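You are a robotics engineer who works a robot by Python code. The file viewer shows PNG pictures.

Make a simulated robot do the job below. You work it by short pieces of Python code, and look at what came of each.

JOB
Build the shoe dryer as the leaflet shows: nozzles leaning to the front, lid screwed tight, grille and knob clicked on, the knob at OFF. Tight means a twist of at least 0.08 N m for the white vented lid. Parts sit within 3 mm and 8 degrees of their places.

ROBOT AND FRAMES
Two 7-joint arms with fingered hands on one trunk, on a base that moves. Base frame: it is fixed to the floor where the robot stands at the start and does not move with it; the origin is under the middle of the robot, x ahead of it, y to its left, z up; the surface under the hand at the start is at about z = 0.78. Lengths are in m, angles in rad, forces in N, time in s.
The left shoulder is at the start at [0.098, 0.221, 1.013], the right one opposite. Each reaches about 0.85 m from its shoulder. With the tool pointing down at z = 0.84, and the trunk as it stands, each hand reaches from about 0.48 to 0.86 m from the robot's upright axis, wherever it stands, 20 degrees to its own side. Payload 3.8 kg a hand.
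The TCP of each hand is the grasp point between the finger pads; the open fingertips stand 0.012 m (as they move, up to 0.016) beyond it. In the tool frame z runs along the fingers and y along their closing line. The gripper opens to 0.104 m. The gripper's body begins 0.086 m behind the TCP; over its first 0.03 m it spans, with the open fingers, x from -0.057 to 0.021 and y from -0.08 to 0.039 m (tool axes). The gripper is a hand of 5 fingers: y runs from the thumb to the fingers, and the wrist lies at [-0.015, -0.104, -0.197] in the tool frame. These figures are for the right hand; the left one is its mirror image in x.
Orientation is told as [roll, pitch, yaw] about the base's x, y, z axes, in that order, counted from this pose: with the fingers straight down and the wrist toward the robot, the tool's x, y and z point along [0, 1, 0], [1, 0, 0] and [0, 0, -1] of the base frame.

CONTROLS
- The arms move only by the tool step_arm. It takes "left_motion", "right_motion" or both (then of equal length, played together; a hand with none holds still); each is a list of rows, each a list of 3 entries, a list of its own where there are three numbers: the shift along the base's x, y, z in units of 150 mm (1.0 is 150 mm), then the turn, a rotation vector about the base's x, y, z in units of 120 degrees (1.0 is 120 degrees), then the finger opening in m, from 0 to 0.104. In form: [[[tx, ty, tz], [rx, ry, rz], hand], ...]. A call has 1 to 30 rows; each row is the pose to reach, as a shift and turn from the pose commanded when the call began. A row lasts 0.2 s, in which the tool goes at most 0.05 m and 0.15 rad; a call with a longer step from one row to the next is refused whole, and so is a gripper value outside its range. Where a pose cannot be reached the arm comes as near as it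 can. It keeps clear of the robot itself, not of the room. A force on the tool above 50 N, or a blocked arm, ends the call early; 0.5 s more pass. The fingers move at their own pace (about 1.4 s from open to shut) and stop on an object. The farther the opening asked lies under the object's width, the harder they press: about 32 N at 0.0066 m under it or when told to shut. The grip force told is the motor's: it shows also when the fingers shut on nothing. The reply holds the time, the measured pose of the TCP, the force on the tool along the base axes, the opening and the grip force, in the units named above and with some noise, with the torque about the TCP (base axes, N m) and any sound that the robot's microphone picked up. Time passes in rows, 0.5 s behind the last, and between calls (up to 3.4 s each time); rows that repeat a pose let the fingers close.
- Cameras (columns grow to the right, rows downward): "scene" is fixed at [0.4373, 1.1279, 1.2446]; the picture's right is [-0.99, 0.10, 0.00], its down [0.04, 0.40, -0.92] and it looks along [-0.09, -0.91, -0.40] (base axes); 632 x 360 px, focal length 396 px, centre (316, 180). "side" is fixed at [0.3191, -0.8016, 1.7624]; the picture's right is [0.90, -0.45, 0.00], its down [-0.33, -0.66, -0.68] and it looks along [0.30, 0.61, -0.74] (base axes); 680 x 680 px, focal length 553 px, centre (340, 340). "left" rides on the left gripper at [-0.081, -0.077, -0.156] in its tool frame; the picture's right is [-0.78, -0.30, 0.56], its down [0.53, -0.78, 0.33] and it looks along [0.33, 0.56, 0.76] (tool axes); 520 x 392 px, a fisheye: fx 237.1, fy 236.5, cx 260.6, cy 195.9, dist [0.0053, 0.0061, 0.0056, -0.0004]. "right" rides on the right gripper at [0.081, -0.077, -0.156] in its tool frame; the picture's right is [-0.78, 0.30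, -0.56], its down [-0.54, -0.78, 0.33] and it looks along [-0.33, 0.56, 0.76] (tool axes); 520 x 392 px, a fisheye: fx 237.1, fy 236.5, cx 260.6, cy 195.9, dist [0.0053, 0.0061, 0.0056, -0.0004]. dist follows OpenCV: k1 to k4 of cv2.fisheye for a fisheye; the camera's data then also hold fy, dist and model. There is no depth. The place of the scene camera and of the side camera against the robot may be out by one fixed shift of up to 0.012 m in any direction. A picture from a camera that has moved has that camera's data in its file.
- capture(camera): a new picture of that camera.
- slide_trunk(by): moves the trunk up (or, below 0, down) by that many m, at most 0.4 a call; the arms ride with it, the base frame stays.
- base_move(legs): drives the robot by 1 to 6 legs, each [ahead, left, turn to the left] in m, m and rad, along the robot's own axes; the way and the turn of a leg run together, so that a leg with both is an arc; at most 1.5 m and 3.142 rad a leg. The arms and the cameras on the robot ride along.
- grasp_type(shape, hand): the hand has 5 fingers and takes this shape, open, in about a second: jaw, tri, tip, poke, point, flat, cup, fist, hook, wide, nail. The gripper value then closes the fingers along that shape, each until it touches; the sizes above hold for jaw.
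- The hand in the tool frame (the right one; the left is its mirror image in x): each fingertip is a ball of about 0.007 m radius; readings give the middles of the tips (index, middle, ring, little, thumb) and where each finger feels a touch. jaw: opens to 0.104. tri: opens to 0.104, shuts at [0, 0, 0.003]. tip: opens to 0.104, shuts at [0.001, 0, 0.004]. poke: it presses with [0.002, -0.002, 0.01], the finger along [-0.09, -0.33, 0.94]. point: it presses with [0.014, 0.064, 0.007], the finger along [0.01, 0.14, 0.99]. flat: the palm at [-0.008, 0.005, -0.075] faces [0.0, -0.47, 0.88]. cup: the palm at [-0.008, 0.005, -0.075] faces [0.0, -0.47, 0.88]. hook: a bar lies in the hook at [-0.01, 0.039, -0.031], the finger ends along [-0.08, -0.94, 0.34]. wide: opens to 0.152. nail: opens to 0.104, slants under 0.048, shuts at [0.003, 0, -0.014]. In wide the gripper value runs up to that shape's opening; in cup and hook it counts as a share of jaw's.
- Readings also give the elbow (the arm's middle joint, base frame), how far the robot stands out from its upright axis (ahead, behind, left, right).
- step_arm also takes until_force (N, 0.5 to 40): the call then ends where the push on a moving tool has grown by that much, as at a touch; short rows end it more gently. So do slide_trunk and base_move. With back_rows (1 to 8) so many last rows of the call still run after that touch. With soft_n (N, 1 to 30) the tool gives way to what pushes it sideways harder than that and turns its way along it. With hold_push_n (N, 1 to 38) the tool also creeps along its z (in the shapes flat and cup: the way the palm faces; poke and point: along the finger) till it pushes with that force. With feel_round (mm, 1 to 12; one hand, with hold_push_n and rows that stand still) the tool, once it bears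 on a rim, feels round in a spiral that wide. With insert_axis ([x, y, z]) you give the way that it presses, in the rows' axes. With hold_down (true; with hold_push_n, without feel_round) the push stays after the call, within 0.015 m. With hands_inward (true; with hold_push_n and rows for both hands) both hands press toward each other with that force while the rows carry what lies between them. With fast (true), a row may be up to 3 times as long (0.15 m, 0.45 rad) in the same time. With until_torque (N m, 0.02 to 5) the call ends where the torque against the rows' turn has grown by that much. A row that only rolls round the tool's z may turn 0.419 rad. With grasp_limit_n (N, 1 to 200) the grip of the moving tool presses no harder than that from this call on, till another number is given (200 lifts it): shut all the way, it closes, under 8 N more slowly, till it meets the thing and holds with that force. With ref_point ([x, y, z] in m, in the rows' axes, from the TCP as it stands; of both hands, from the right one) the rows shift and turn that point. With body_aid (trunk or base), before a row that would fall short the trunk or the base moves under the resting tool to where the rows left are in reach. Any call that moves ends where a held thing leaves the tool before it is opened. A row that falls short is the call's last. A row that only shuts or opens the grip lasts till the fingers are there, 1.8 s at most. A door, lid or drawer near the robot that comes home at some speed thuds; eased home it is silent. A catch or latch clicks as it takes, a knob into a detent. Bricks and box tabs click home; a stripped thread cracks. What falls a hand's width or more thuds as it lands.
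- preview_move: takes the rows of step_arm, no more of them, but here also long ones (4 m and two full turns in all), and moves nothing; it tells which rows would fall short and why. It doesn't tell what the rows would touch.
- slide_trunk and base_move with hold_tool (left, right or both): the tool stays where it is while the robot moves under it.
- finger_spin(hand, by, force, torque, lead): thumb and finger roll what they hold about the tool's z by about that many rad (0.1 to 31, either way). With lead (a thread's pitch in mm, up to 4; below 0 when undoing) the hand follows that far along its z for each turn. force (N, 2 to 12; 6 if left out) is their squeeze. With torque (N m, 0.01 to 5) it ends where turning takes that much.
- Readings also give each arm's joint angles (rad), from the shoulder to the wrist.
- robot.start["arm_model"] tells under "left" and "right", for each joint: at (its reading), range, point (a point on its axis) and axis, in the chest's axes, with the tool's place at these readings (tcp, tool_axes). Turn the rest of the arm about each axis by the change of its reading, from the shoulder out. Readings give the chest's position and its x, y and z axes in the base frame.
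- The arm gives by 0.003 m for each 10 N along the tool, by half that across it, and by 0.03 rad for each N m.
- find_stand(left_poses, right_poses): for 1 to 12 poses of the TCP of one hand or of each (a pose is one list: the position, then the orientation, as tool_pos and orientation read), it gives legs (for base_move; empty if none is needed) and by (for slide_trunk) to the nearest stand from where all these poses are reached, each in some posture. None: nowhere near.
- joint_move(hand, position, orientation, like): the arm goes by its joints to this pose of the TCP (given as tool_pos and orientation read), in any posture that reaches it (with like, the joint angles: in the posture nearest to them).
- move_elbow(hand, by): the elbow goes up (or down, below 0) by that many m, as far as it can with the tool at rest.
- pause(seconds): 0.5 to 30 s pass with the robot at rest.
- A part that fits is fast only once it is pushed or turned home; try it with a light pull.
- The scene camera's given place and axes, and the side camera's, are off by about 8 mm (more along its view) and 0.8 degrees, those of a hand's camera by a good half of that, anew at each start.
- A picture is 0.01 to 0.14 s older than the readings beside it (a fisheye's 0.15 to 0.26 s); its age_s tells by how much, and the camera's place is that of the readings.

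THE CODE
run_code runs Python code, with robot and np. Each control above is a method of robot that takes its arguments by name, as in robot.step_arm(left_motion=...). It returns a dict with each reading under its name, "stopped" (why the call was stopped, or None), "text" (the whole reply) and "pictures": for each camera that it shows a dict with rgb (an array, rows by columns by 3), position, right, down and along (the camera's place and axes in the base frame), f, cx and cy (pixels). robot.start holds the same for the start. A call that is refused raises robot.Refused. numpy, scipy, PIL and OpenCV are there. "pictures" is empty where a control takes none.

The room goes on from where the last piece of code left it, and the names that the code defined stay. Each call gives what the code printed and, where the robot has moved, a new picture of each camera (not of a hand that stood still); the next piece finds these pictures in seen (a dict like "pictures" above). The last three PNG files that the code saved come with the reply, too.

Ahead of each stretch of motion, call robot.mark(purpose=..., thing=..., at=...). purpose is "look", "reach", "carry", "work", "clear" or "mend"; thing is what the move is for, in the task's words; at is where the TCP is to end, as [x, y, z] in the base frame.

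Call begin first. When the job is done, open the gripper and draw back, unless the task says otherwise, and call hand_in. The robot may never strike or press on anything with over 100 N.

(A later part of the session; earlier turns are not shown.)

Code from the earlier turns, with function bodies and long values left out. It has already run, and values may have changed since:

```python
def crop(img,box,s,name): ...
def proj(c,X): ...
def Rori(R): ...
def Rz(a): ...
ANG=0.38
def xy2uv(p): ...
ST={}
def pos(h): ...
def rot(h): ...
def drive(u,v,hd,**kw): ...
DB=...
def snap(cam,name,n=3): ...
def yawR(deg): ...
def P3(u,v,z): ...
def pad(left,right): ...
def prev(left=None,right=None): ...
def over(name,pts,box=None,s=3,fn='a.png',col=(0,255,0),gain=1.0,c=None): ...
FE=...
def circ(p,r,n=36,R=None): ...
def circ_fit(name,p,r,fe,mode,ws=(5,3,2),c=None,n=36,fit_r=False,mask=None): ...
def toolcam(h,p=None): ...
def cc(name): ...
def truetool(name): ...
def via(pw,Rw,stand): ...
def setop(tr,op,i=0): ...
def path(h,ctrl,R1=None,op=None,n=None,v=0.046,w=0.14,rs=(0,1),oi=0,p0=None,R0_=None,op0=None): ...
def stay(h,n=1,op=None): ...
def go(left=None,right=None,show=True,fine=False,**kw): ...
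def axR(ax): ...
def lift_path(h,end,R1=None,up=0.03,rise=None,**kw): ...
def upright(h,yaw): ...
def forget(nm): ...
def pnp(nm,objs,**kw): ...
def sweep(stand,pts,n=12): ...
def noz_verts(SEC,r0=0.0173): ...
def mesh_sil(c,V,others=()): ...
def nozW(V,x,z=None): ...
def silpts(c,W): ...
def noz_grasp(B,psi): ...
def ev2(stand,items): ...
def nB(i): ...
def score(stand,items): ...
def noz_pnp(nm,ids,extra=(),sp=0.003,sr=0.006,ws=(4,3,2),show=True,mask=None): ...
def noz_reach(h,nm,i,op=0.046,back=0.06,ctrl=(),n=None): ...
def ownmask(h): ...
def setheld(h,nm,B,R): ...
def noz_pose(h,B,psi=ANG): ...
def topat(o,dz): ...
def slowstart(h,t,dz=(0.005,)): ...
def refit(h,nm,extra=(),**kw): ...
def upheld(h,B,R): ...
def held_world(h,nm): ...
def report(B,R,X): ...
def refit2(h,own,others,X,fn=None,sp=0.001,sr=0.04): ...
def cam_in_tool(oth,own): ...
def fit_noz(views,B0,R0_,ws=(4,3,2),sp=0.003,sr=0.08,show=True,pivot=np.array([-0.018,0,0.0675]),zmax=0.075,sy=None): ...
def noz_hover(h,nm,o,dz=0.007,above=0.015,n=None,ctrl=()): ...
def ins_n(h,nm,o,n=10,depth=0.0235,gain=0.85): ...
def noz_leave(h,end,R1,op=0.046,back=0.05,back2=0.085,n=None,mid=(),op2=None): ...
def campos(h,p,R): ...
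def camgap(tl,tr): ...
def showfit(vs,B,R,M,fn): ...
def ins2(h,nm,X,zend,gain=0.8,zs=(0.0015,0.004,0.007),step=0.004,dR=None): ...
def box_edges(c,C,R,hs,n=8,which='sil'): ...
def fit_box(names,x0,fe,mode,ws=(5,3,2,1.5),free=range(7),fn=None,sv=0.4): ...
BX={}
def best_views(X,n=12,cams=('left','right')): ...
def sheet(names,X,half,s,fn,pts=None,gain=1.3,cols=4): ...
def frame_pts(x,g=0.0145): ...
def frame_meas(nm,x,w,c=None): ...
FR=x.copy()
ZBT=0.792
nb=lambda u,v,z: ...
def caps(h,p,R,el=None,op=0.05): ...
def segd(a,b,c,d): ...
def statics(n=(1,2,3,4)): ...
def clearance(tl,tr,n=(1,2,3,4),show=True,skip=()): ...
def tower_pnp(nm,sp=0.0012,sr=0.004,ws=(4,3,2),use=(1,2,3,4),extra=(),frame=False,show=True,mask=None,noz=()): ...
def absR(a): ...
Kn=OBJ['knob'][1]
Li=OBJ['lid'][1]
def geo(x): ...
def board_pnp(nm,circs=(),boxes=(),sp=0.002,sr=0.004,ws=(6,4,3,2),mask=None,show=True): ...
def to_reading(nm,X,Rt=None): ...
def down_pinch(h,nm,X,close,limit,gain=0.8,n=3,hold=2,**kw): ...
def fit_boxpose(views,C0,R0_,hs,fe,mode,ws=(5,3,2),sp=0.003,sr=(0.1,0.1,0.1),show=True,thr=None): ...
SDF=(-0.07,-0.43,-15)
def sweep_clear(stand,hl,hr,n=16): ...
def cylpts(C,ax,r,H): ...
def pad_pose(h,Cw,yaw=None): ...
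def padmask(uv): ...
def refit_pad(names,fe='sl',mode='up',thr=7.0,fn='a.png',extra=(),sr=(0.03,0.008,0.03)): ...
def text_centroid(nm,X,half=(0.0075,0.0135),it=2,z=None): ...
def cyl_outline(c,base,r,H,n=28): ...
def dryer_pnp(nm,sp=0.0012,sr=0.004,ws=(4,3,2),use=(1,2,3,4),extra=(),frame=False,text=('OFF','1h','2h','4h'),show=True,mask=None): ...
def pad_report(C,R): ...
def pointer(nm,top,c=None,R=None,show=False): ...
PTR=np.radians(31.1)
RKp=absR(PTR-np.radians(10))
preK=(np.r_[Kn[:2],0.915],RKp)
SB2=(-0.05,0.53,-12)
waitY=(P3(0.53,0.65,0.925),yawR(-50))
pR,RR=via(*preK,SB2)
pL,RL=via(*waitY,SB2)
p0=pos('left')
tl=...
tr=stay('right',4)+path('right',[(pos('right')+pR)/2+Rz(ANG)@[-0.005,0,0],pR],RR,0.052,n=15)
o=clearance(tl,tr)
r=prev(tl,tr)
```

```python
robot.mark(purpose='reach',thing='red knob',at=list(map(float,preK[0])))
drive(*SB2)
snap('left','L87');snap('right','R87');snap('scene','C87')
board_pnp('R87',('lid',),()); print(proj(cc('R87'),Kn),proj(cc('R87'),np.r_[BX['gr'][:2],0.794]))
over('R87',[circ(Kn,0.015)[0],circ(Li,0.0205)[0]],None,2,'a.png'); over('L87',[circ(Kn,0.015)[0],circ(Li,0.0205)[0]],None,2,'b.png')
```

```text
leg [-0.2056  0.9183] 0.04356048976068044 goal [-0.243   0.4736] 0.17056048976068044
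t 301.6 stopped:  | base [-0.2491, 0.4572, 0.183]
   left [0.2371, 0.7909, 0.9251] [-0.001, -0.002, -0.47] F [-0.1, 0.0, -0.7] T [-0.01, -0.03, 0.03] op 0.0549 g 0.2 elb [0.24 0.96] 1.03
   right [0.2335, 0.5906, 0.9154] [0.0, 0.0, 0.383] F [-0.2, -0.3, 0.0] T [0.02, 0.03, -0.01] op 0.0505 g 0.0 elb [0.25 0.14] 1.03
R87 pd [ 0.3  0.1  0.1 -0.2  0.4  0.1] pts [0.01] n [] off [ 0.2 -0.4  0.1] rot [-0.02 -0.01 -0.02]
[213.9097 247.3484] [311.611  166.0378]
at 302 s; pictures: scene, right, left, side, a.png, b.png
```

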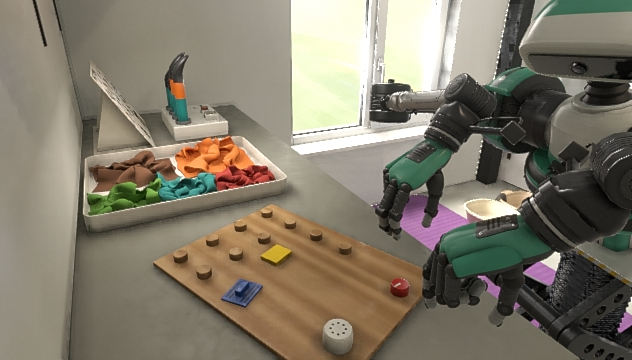

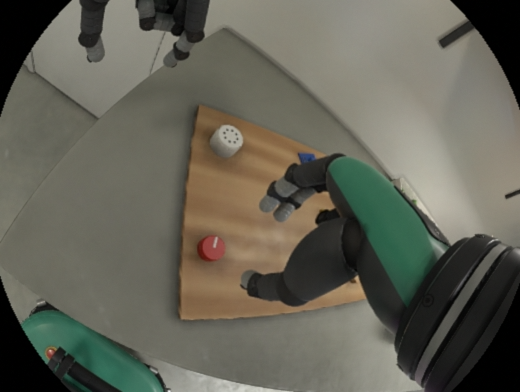

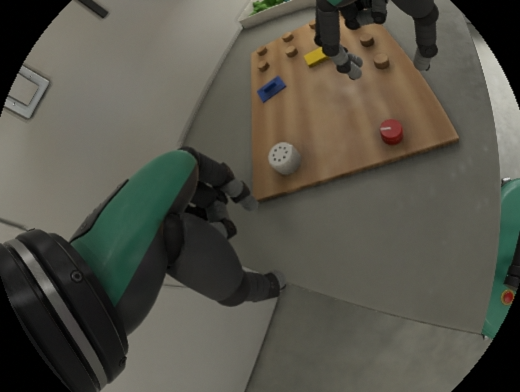

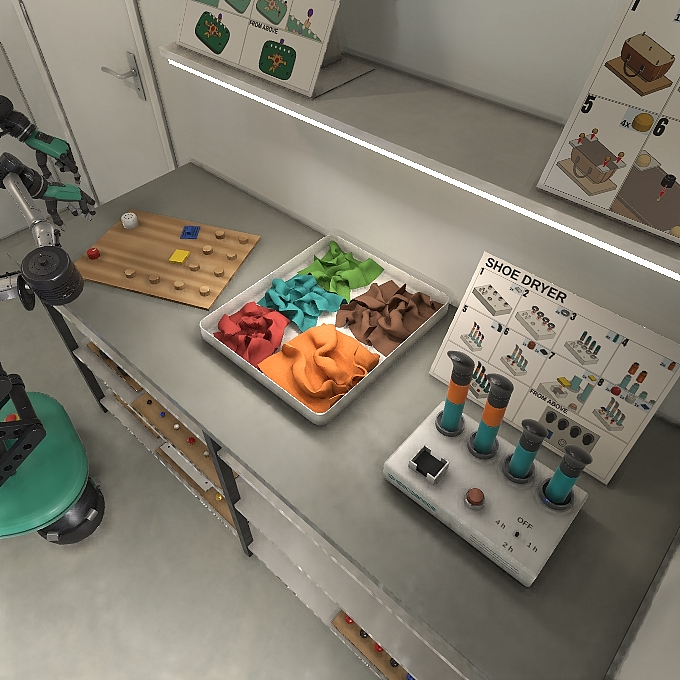

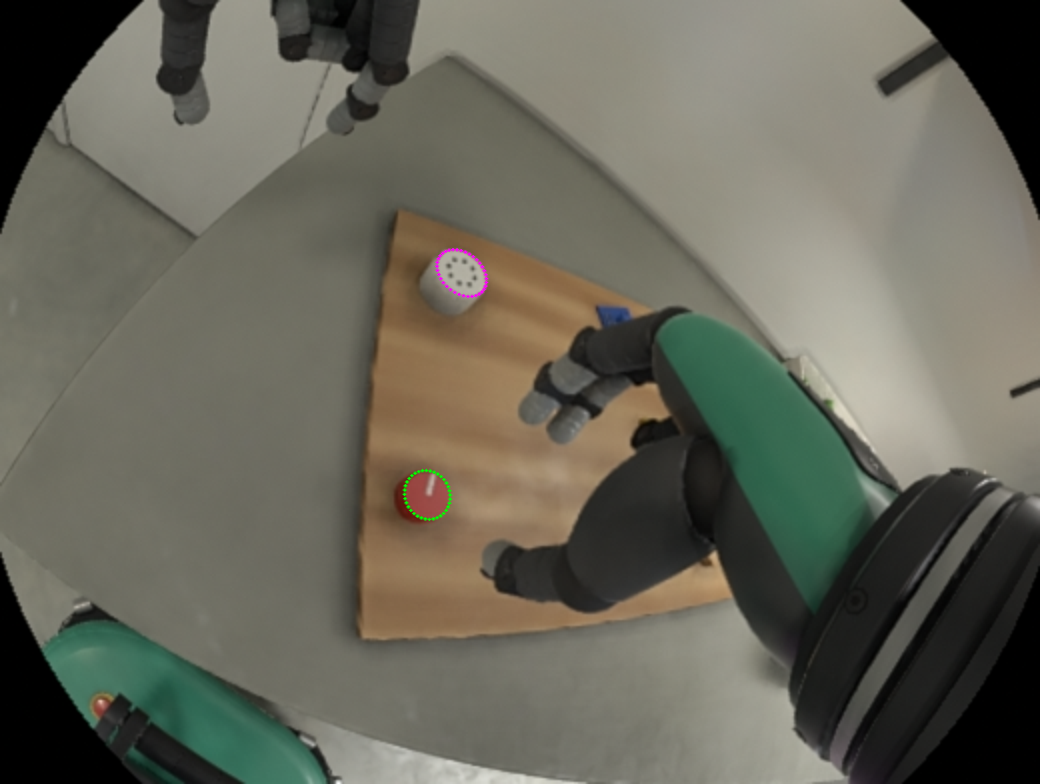

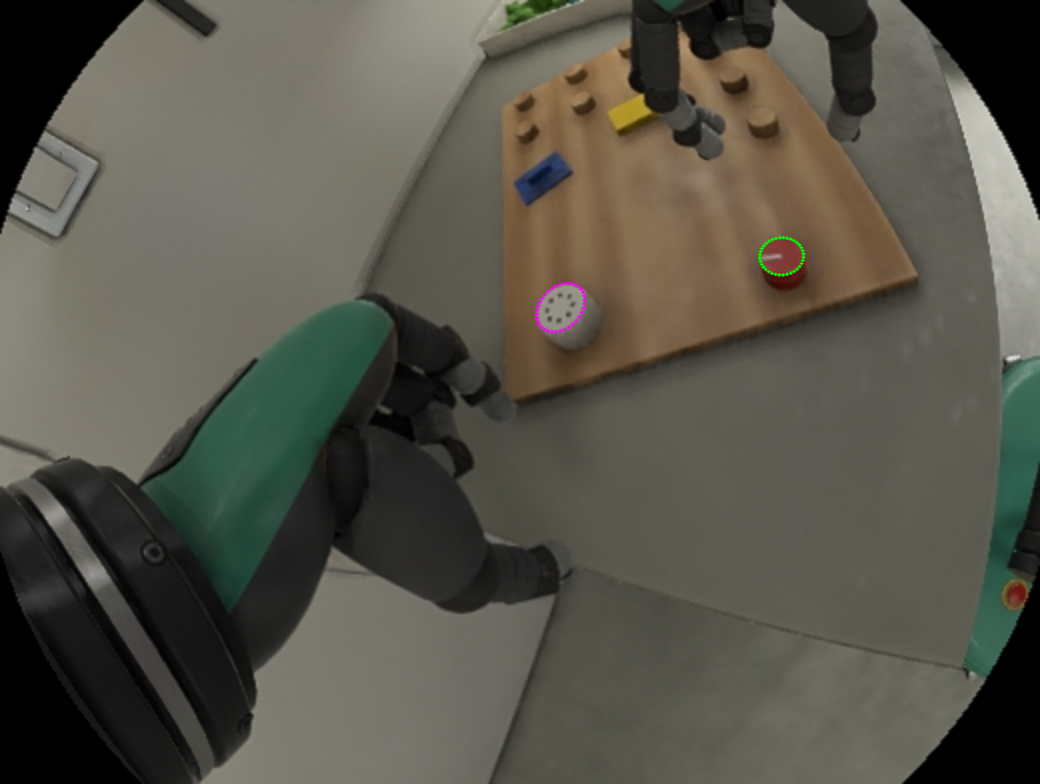

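```python
board_pnp('R87',('lid','knob'),(),sp=0.0012)
gK,RK=to_reading('R87',np.r_[Kn[:2],0.8080]+RKp@[0,0.001,0],RKp)
tr=path('right',[gK+[0,0,0.04],gK],RK,0.050,n=8)
robot.mark(purpose='reach',thing='red knob',at=list(map(float,gK)))
go(None,tr+setop([tr[-1]]*2,0.012),grasp_limit_n=25)
snap('left','L88');snap('right','R88');snap('scene','C88'); print(ST['right_fingertips'])
board_pnp('R88',('lid',),(),sp=0.0012); p,R=truetool('R88'); print(p)
over('R88',[circ(Kn,0.0147)[0],circ(np.r_[Kn[:2],ZBT],0.016)[0]],(200,190,320,300),8,'a.png',gain=1.5)
u0=proj(cc('C88'),Kn); over('C88',[circ(Kn,0.0147)[0]],(u0[0]-40,u0[1]-40,u0[0]+40,u0[1]+30),10,'b.png',gain=1.3)
```

```text
R87 pd [ 0.3 -0.2  0.8  0.1  0.8 -0.8] pts [0.15, 0.17] n [] off [ 0.9 -0.2 -0.3] rot [-0.05 -0.04  0.02]
t 304.8 stopped:  | base [-0.249, 0.4571, 0.183]
   left [0.2368, 0.7908, 0.9253] [-0.001, -0.002, -0.47] F [-0.3, -0.2, 0.14] T [0.0, -0.03, 0.0] op 0.0549 g 0.0 elb [0.24 0.96] 1.03
   right [0.2442, 0.5985, 0.8088] [-0.001, 0.001, 0.364] F [0.1, -0.06, 0.82] T [-0.01, 0.01, 0.0] op 0.0216 g 25.0 elb [0.24 0.14] 0.99
   >> ['right_touch: [[0.0067, 0.0126, 0.0042], [-0.0052, 0.0144, 0.007], -, -, [-0.0004, -0.0141, 0.003]]']
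   err right [ 1.3 -0.9  0.5] [-0.13 -0.   -0.22]
[[0.0093, 0.0172, 0.002], [-0.009, 0.018, 0.0046], [-0.0244, -0.007, -0.0594], [-0.0362, -0.0083, -0.0657], [-0.0003, -0.0185, 0.0017]]
R88 pd [-0.4  0.1  0.1 -0.5 -1.2 -0.5] pts [0.04] n [] off [-0.4  0.2 -0.5] rot [0.   0.07 0.03]
[0.2438 0.5987 0.8083]
at 305 s; pictures: scene, right, side, a.png, b.png
```

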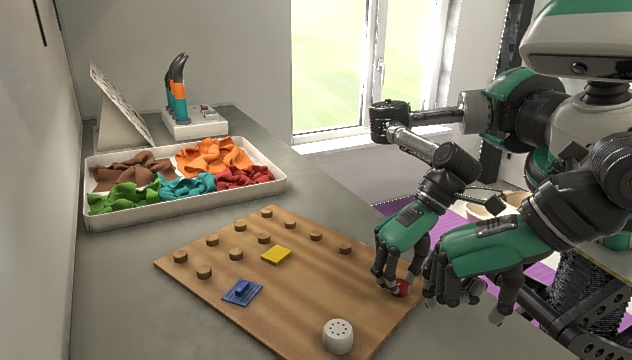

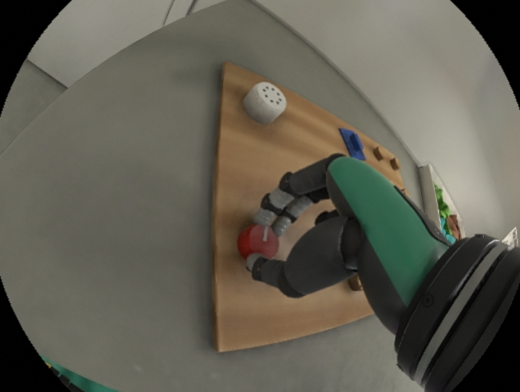

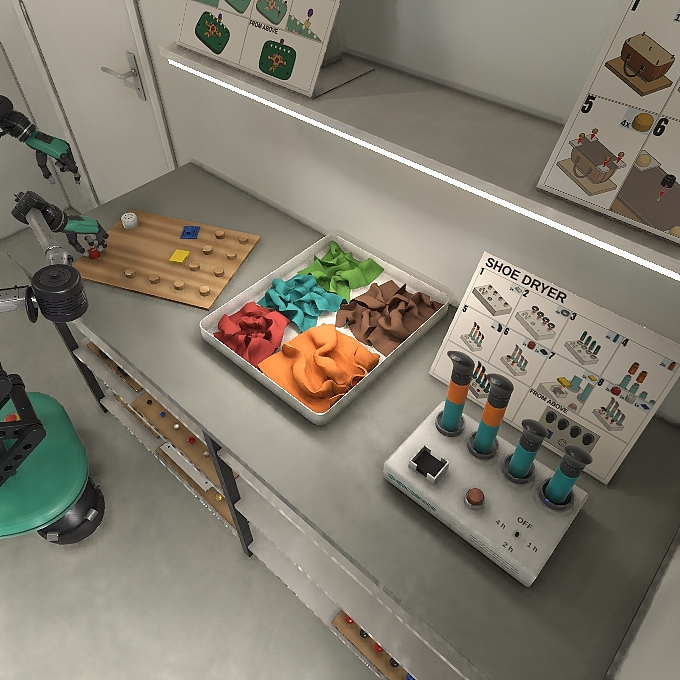

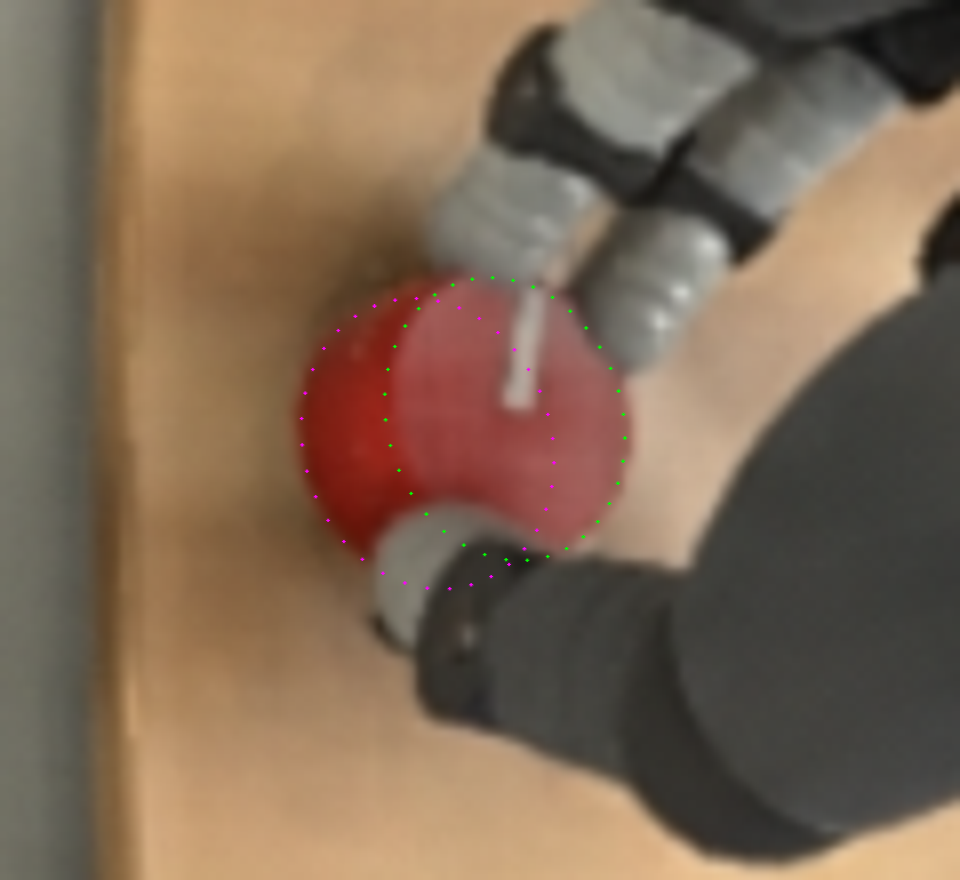

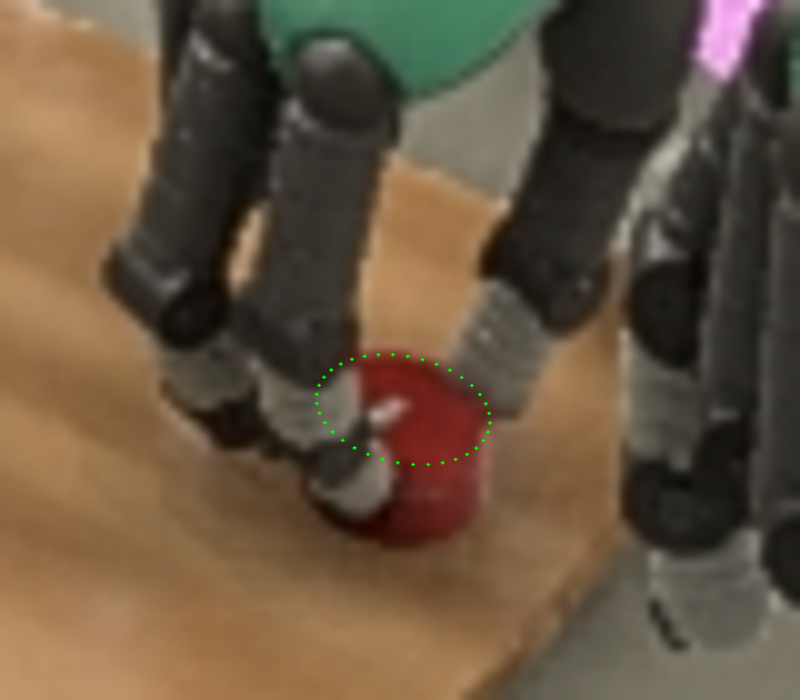

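```python
q=pos('right')-[0,0,0.0033]
robot.mark(purpose='mend',thing='red knob',at=list(map(float,q)))
go(None,stay('right',1,0.038)+[(q,rot('right'),0.038)]*2+[(q,rot('right'),0.012)]*2,fine=True,grasp_limit_n=22)
snap('right','R88');snap('scene','C88'); print(ST['right_fingertips'])
board_pnp('R88',('lid',),(),sp=0.0012); p,R=truetool('R88'); print(p)
over('R88',[circ(Kn,0.0147)[0],circ(np.r_[Kn[:2],ZBT],0.016)[0]],(200,190,320,300),8,'a.png',gain=1.5)
```

```text
t 307.9 stopped:  | base [-0.249, 0.4571, 0.183]
   left [0.2369, 0.7908, 0.9253] [-0.001, -0.002, -0.47] F [0.2, -0.03, -0.01] T [-0.01, 0.01, 0.01] op 0.0549 g 0.0 elb [0.24 0.96] 1.03
   right [0.2437, 0.5998, 0.806] [-0.001, 0.001, 0.364] F [0.05, -0.04, 0.55] T [0.0, 0.0, -0.02] op 0.0229 g 22.3 elb [0.24 0.14] 0.98
   >> ['right_touch: [[0.0069, 0.0155, 0.0055], [-0.0064, 0.0147, 0.0056], -, -, [0.0002, -0.0149, 0.0042]]']
   err right [-0.5  1.3  0.5] [0. 0. 0.]
[[0.0094, 0.0191, 0.0042], [-0.0082, 0.0177, 0.0042], [-0.0255, -0.007, -0.0618], [-0.0362, -0.007, -0.0679], [-0.0003, -0.0185, 0.0017]]
R88 pd [ 0.3  0.7  0.3 -2.3  0.7  0.4] pts [0.07] n [] off [-0.3 -1.1 -0.3] rot [-0.08  0.05 -0.1 ]
[0.2434 0.5987 0.8057]
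at 308 s; pictures: scene, side, a.png
```

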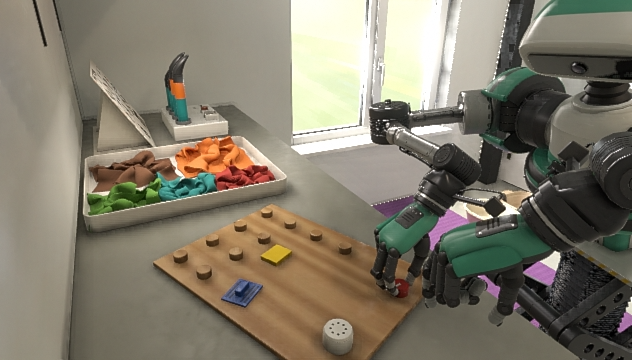

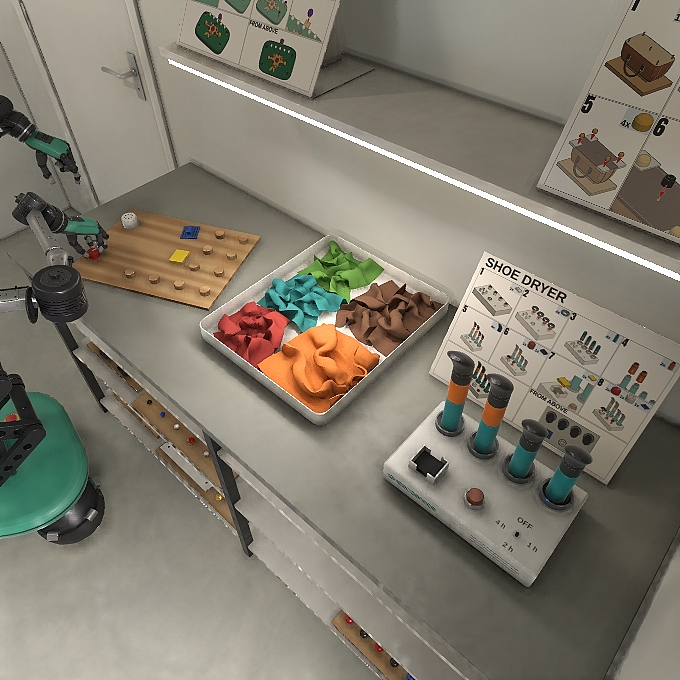

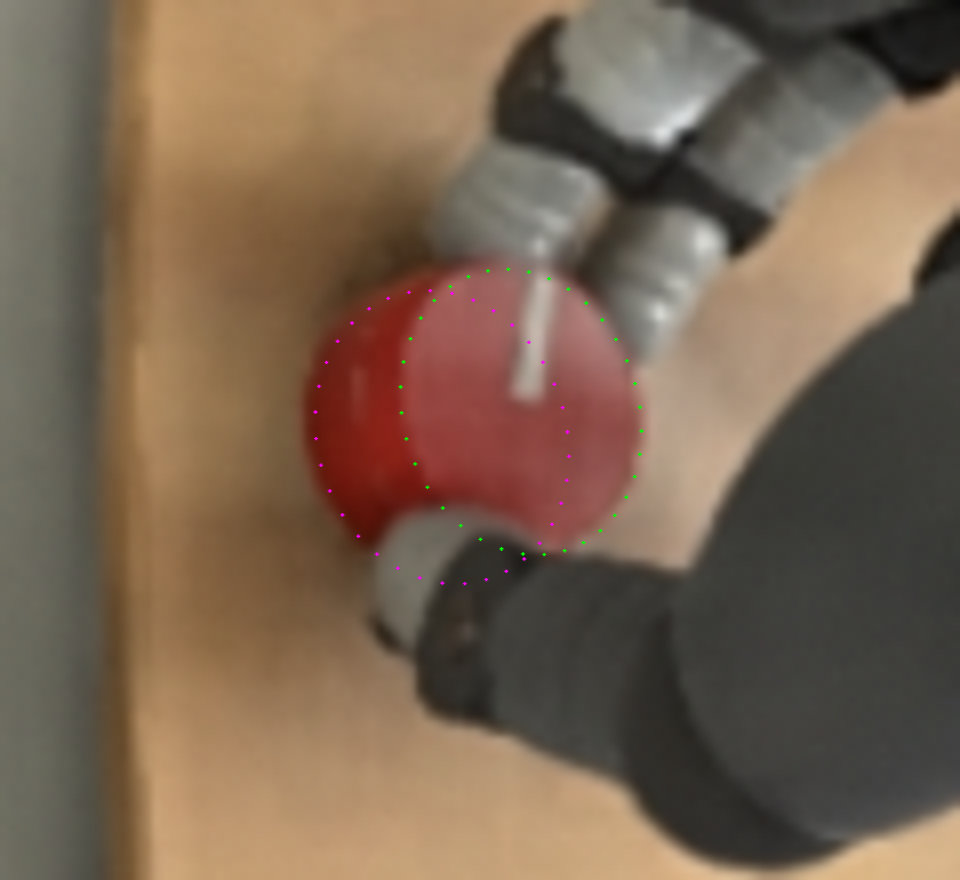

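```python
def knob_inhand(nm,top0,ax0):
    c=toolcam('right'); Ra=axR(ax0); F=FE['Rr'](DB[nm]['rgb'])
    f=circ_fit(nm,top0,0.0147,'Rr','down',ws=(2,1.5),c=c,mask=lambda m,D:~((m[:,1]>251)&(m[:,0]<272)))
    return f
pk,Rk=truetool('R88'); topT=Rk.T@(Kn-pk); print('top in tool',topT)
snap('left','L88'); board_pnp('L88',('lid',),('gr',),sp=0.0012)
wR=via(P3(0.455,-0.87,0.925),yawR(-10),SDF); print(xy2uv(wR[0]))
tr=slowstart('right',lift_path('right',wR[0],wR[1],up=0.03,rise=0.10,rs=(0.15,1)),(0.004,))
gY,RY=to_reading('L88',np.r_[BX['yel'][:2],0.8105],absR(BX['yel'][2]))
tl=stay('left',5)+path('left',[gY+[0,0,0.11],gY+[0,0,0.04],gY],RY,0.056,rs=(0,0.7))
print(len(tl),len(tr)); clearance(tl,tr); prev(tl,tr)
```

```text
top in tool [ 0.0004 -0.0005 -0.001 ]
L88 pd [ 0.2  0.2 -0.3  1.7 -0.5 -2.5] pts [0.26] n [36] off [-0.3 -0.3  0.1] rot [-0.14 -0.08  0.06]
[0.4907 0.1118]
21 16
clear arms 0.071 (3, 'cam', 'cam') [105, 103, 88, 71, 101, 135, 159, 171, 175, 177, 171, 158, 140, 116, 94, 95, 105, 113, 119, 122, 123]
clear left 0.809 (15, 'fing2', 'tower1') [1185, 1185, 1185, 1185, 1185, 1178, 1156, 1121, 1076, 1031, 986, 941, 896, 852, 816, 808, 808, 808, 808, 808, 808]
clear right 0.645 (15, 'knuck', 'noz1+1') [768, 768, 768, 768, 768, 768, 768, 768, 768, 740, 706, 680, 662, 651, 645, 644, 644, 644, 644, 644, 644]
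preview 21 every row is in reach
left fingertips at the last pose, as now bent (base frame): [[0.482, 0.458, 0.806], [0.459, 0.49, 0.857], [0.467, 0.504, 0.865], [0.472, 0.514, 0.872], [0.428, 0.504, 0.807]]
right fingertips at the last pose, as now bent (base frame): [[0.429, 0.298, 0.921], [0.433, 0.282, 0.921], [0.414, 0.258, 0.987], [0.417, 0.248, 0.993], [0.395, 0.279, 0.923]]
at 308 s; pictures: scene, side
```

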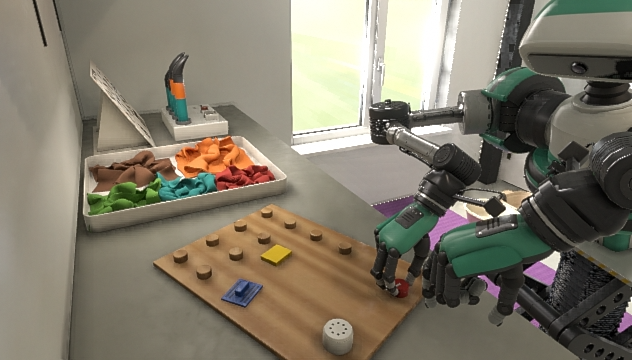

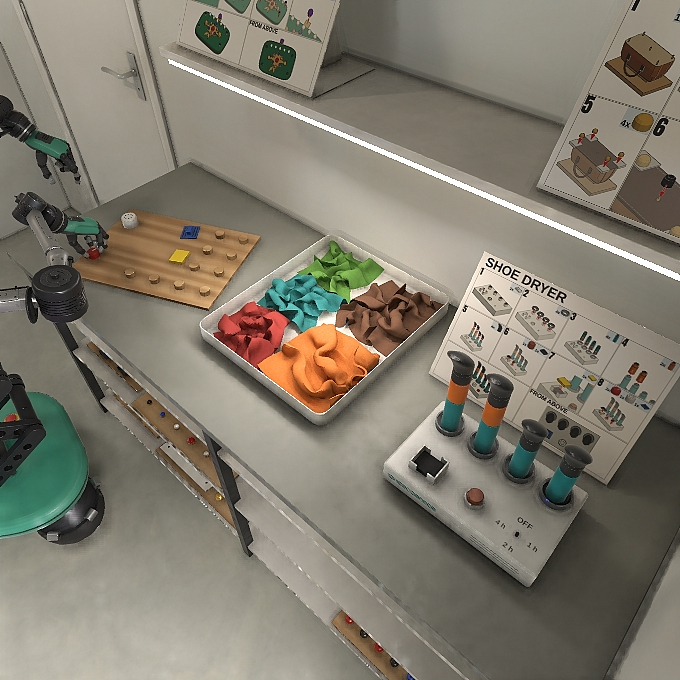

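```python
robot.mark(purpose='reach',thing='yellow pad',at=list(map(float,gY-[0,0,0.009])))
go(tl,tr)
snap('left','L89');snap('right','R89');snap('scene','C89'); print(ST['left_fingertips'],ST['left_joint angles'])
M=board_pnp('L89',(),('yel',),mask=lambda uv:~((uv[:,0]<290)&(uv[:,1]>262))&(uv[:,0]>246)); p,R=truetool('L89'); print(p,np.degrees(Rori(R)),BX['yel'][:3])
over('L89',[box_edges(cc('L89'),*geo(BX['yel']))[1],M[0]],(200,150,380,320),5,'a.png',gain=1.3); over('R89',[],(200,190,320,300),7,'b.png',gain=1.5)
u0=proj(cc('C89'),p); tips=p+np.array(ST['left_fingertips'])[[0,4]]@R.T; over('C89',[tips],(u0[0]-50,u0[1]-50,u0[0]+50,u0[1]+30),9,'c.png')
```

```text
t 312.5 stopped:  | base [-0.249, 0.4571, 0.183]
   left [0.4551, 0.4804, 0.8103] [0.001, 0.005, -0.703] F [0.1, -0.7, -0.7] T [0.02, -0.03, -0.02] op 0.0549 g 0.1 elb [0.35 0.63] 0.99
   right [0.414, 0.284, 0.9265] [0.0, -0.003, 0.272] F [0.6, -0.5, 0.1] T [-0.02, -0.02, -0.01] op 0.023 g 21.5 elb [0.09 0.01] 1.02
   >> ['right_touch: [[0.007, 0.0149, 0.0051], [-0.0058, 0.0157, 0.0057], -, -, [-0.0005, -0.0139, 0.0038]]']
   err left [ 0.4  0.4 -0.1] [0.09 0.1  0.02]
   err right [-0.2 -1.8  1.5] [ 0.05 -0.17  0.1 ]
[[-0.0002, 0.0353, 0.0042], [0.0093, -0.0039, -0.0471], [0.0239, -0.0076, -0.0543], [0.0364, -0.0095, -0.0624], [0.0, -0.0362, 0.0036]] [1.742, -0.017, -1.342, 0.771, 1.403, -1.004, -0.145]
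L89 pd [ 0.8 -0.3 -0.7  0.4  0.6  1.2] pts [] n [21] off [-0.9 -0.6  0.2] rot [ 0.02  0.01 -0.08]
[0.4542 0.4798 0.8105] [  0.0638   0.3085 -40.3573] [ 0.4545  0.4797 -0.7022]
at 313 s; pictures: scene, right, left, side, a.png, b.png, c.png
```

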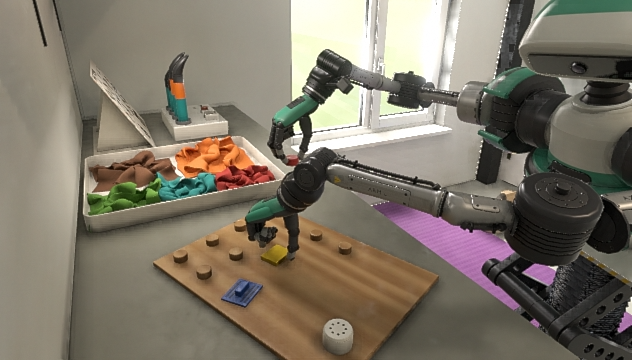

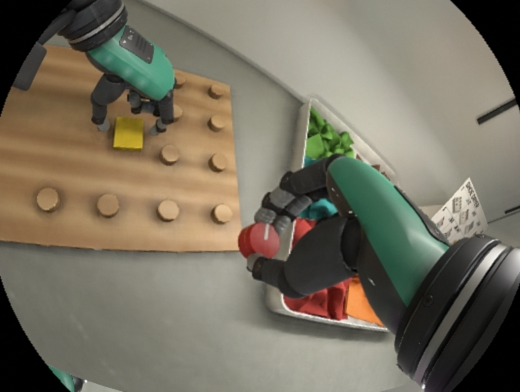

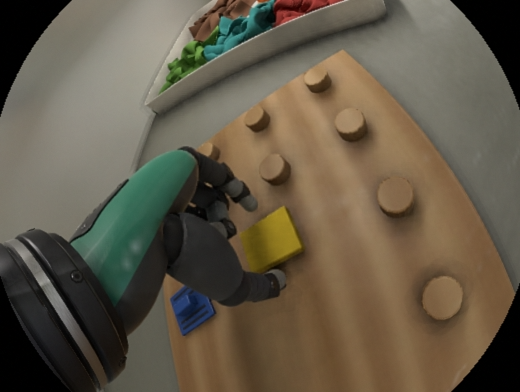

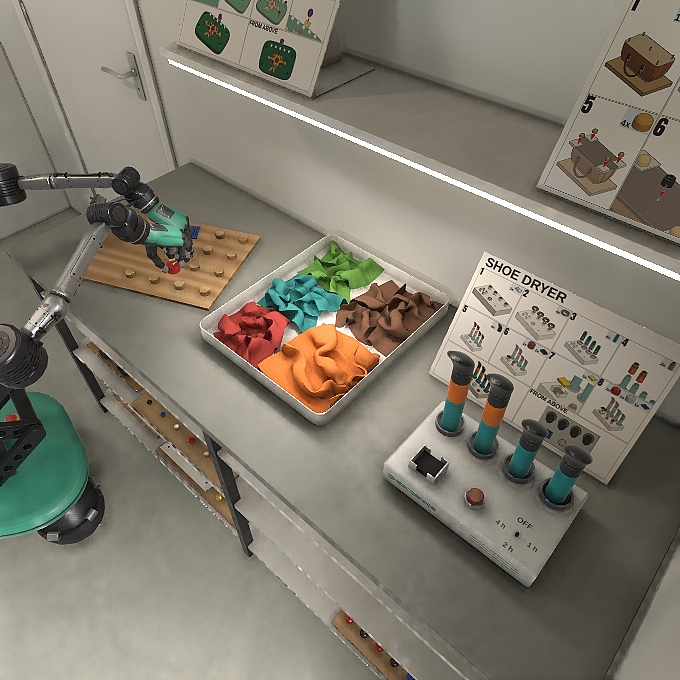

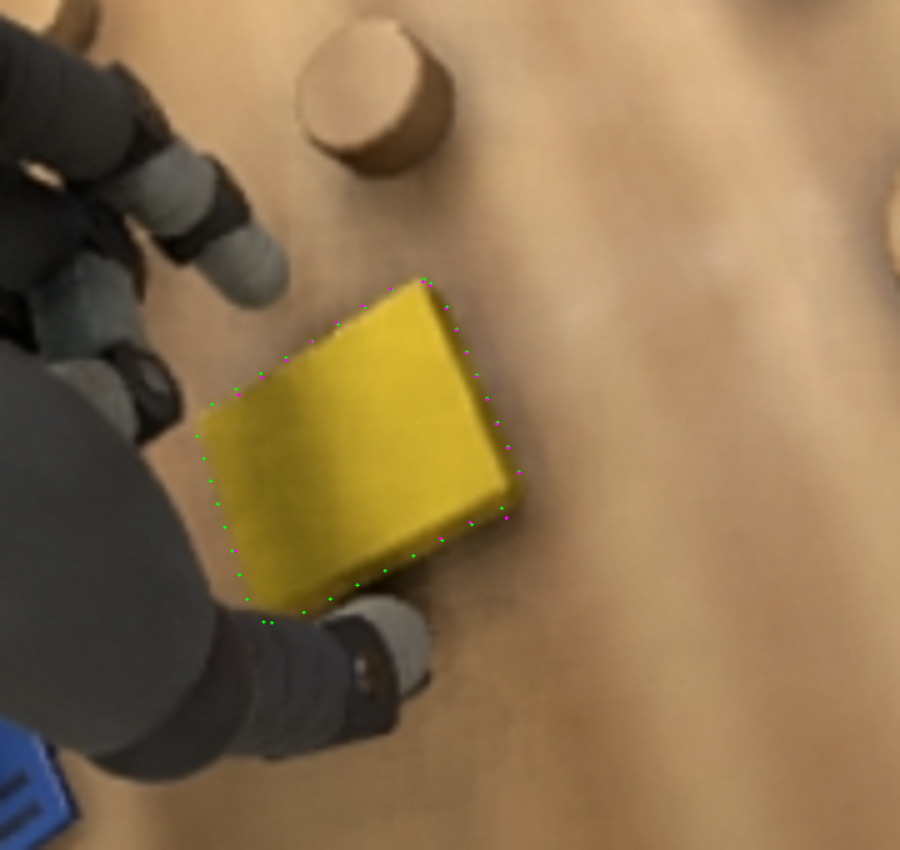

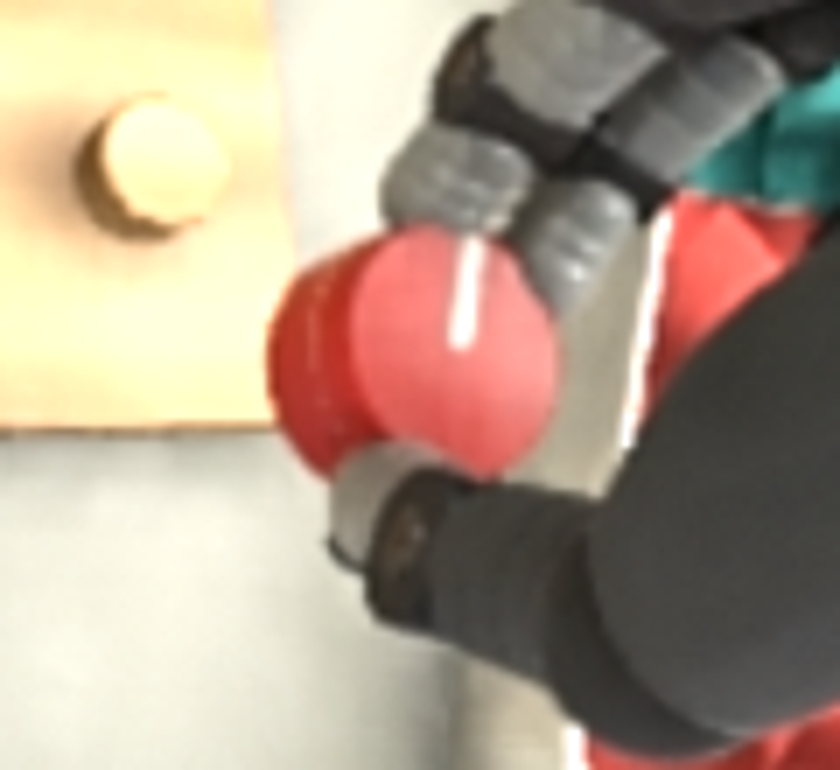

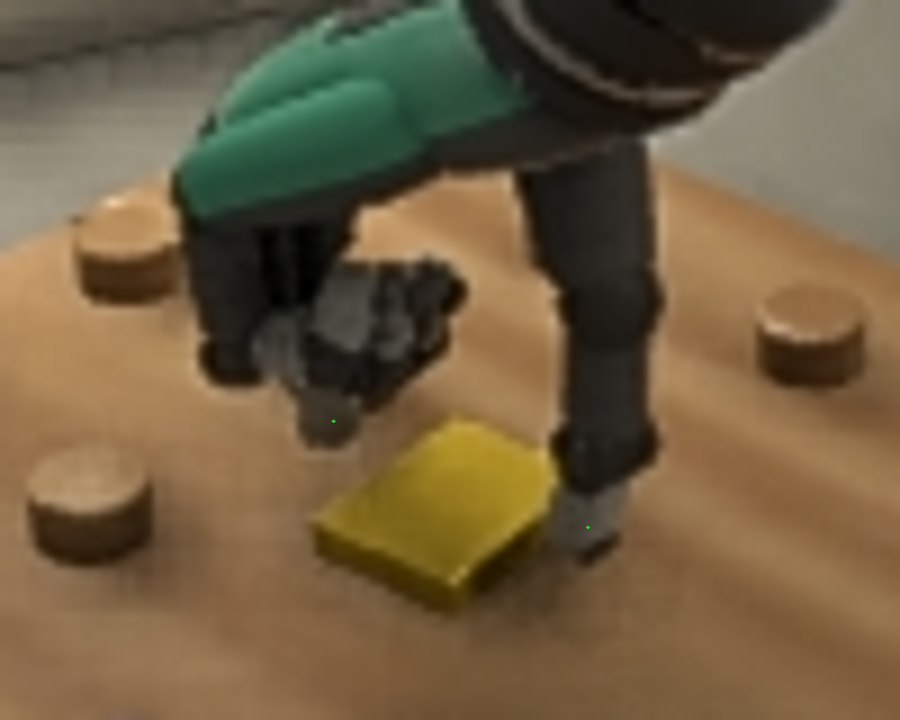

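```python
X=np.r_[BX['yel'][:2],0.8012]+absR(BX['yel'][2])@[0,0.0015,0]
down_pinch('left','L89',X,0.028,10)
snap('left','L90');snap('scene','C90');snap('right','R90'); print(ST['left_fingertips'])
over('L90',[],(200,170,340,300),6,'a.png',gain=1.5)
u0=proj(cc('C90'),X); over('C90',[box_edges(cc('C90'),*geo(BX['yel']))[1]],(u0[0]-40,u0[1]-40,u0[0]+40,u0[1]+25),10,'b.png',gain=1.4)
```

```text
move [ 1.2 -0.8 -9.3]
t 314.8 stopped:  | base [-0.249, 0.4571, 0.183]
   left [0.4563, 0.4784, 0.8014] [0.0, 0.002, -0.705] F [0.79, -0.43, 3.08] T [-0.06, -0.03, 0.06] op 0.0373 g 9.8 elb [0.35 0.63] 0.99
   right [0.4138, 0.284, 0.9266] [0.0, -0.003, 0.272] F [0.23, 0.05, -0.19] T [0.02, -0.01, 0.01] op 0.0217 g 22.3 elb [0.09 0.01] 1.02
   >> ['left_touch: [[-0.0008, 0.0233, 0.0058], -, -, -, [0.0009, -0.0189, 0.0024]]', 'right_touch: [[0.0067, 0.0147, 0.0051], [-0.0078, 0.0146, 0.0062], -, -, [-0.0012, -0.0135, 0.0036]]']
   err left [ 0.  -1.2  0.4] [-0.15 -0.09 -0.11]
[[-0.0002, 0.0244, 0.0038], [0.0089, -0.004, -0.0547], [0.025, -0.0078, -0.0618], [0.0361, -0.0077, -0.0683], [-0.0002, -0.0241, 0.002]]
at 315 s; pictures: scene, left, side, a.png, b.png
```

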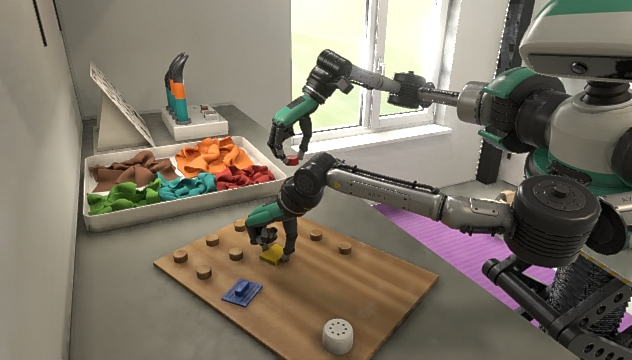

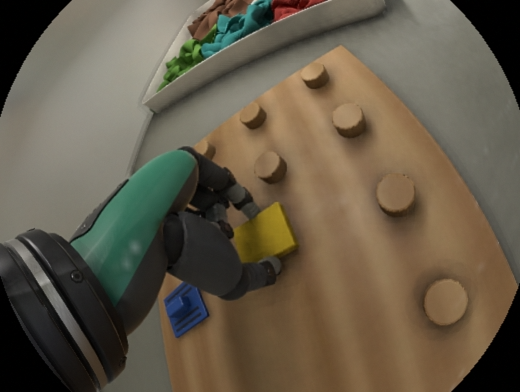

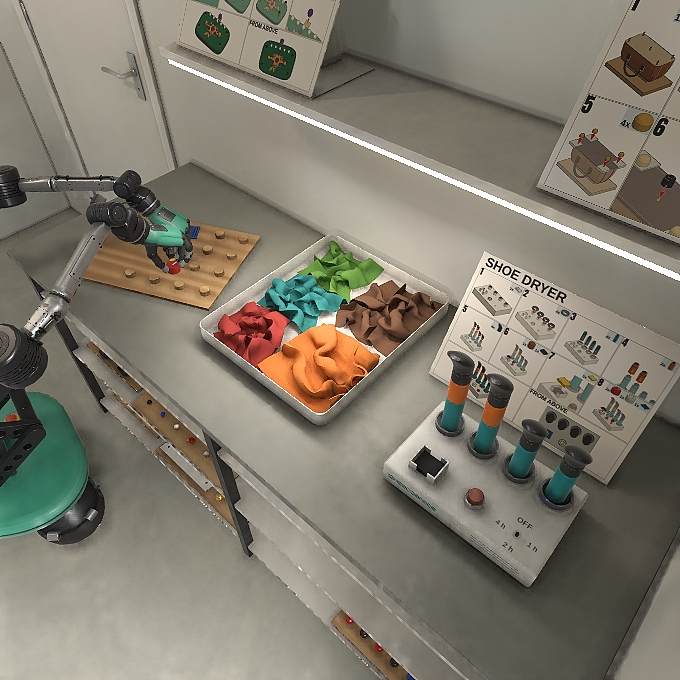

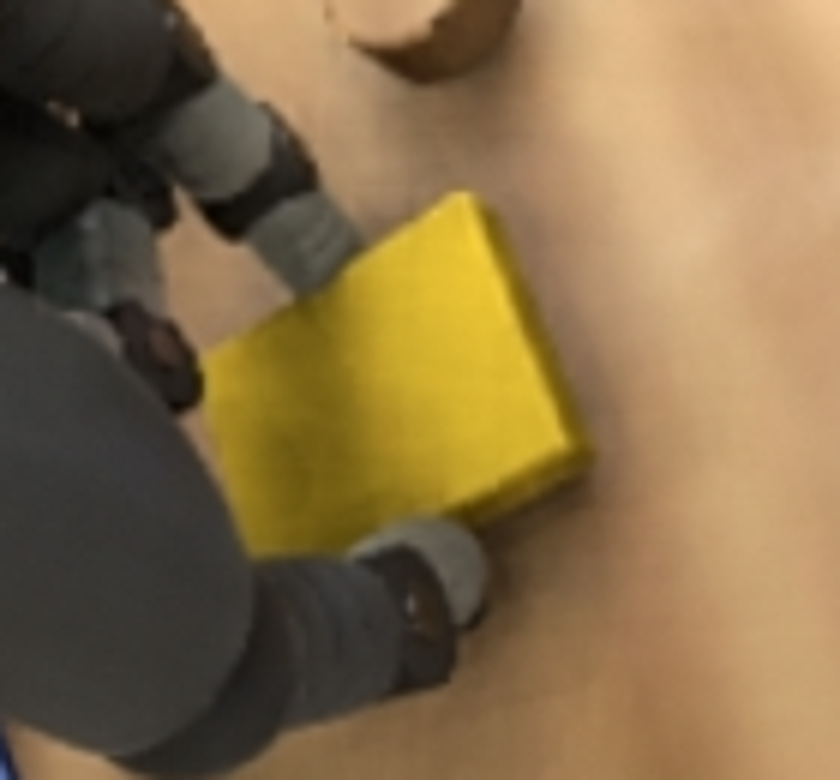

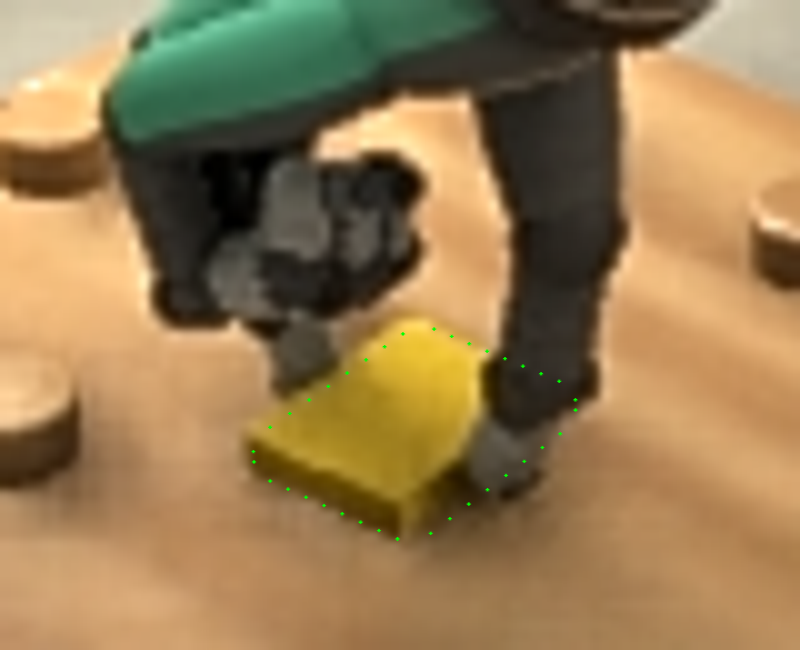

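```python
preF=(P3(0.475,xy2uv(FR)[1],0.915),yawR(0)); cL=via(*preF,SDF); print(xy2uv(cL[0]))
tl=slowstart('left',lift_path('left',cL[0],cL[1],up=0.03,rise=0.09,rs=(0.15,1)),(0.004,)); print(len(tl)); o=clearance(tl,None); r=prev(tl)
sc=sweep_clear(SDF,(cL[0],cL[1],0.037),(pos('right'),rot('right'),0.03))
if 'every row' in r['text'] and min(o['arms'])[0]>0.01:
    robot.mark(purpose='carry',thing='yellow pad',at=list(map(float,preF[0])))
    go(tl); snap('left','L91');snap('scene','C91');snap('right','R91')
    over('L91',[],(200,170,340,300),6,'a.png',gain=1.5); u0=proj(cc('C91'),pos('left')); over('C91',[],(u0[0]-40,u0[1]-40,u0[0]+40,u0[1]+25),10,'b.png',gain=1.4)
```

```text
[0.4954 0.3487]
17
clear arms 0.011 (16, 'cam', 'cam') [127, 128, 122, 113, 91, 69, 52, 40, 30, 22, 16, 13, 12, 11, 11, 11, 11]
clear left 0.819 (0, 'fing2', 'tower1') [819, 819, 819, 819, 821, 825, 837, 847, 845, 842, 841, 841, 841, 841, 841, 841, 841]
clear right 0.643 (0, 'knuck', 'noz1+1') [643, 643, 643, 643, 643, 643, 643, 643, 643, 643, 643, 643, 643, 643, 643, 643, 643]
preview 17 every row is in reach
left fingertips at the last pose, as now bent (base frame): [[0.353, 0.519, 0.911], [0.323, 0.515, 0.97], [0.314, 0.527, 0.977], [0.308, 0.537, 0.983], [0.309, 0.498, 0.913]]
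sweep clearance (np.float64(0.058112534252327416), np.float64(0.87), 'right', 'fing2', 'noz3+1')
t 318.5 stopped:  | base [-0.249, 0.4571, 0.183]
   left [0.3297, 0.5077, 0.9148] [0.002, -0.002, 0.443] F [0.8, -0.1, 0.3] T [0.05, -0.03, -0.01] op 0.0366 g 10.0 elb [0.36 0.68] 1.08
   right [0.414, 0.2841, 0.9265] [0.0, -0.003, 0.272] F [0.8, 0.1, 0.8] T [0.03, 0.01, 0.0] op 0.0221 g 21.7 elb [0.09 0.01] 1.03
   >> ['left_touch: [[-0.0005, 0.0212, 0.0042], -, -, -, [-0.0002, -0.0188, 0.0029]]', 'right_touch: [[0.0071, 0.0149, 0.005], [-0.0065, 0.014, 0.0061], -, -, [-0.0013, -0.0141, 0.0045]]']
   err left [-1.   0.1 -0.2] [ 0.15 -0.05 -0.1 ]
at 319 s; pictures: scene, left, side, a.png, b.png
```

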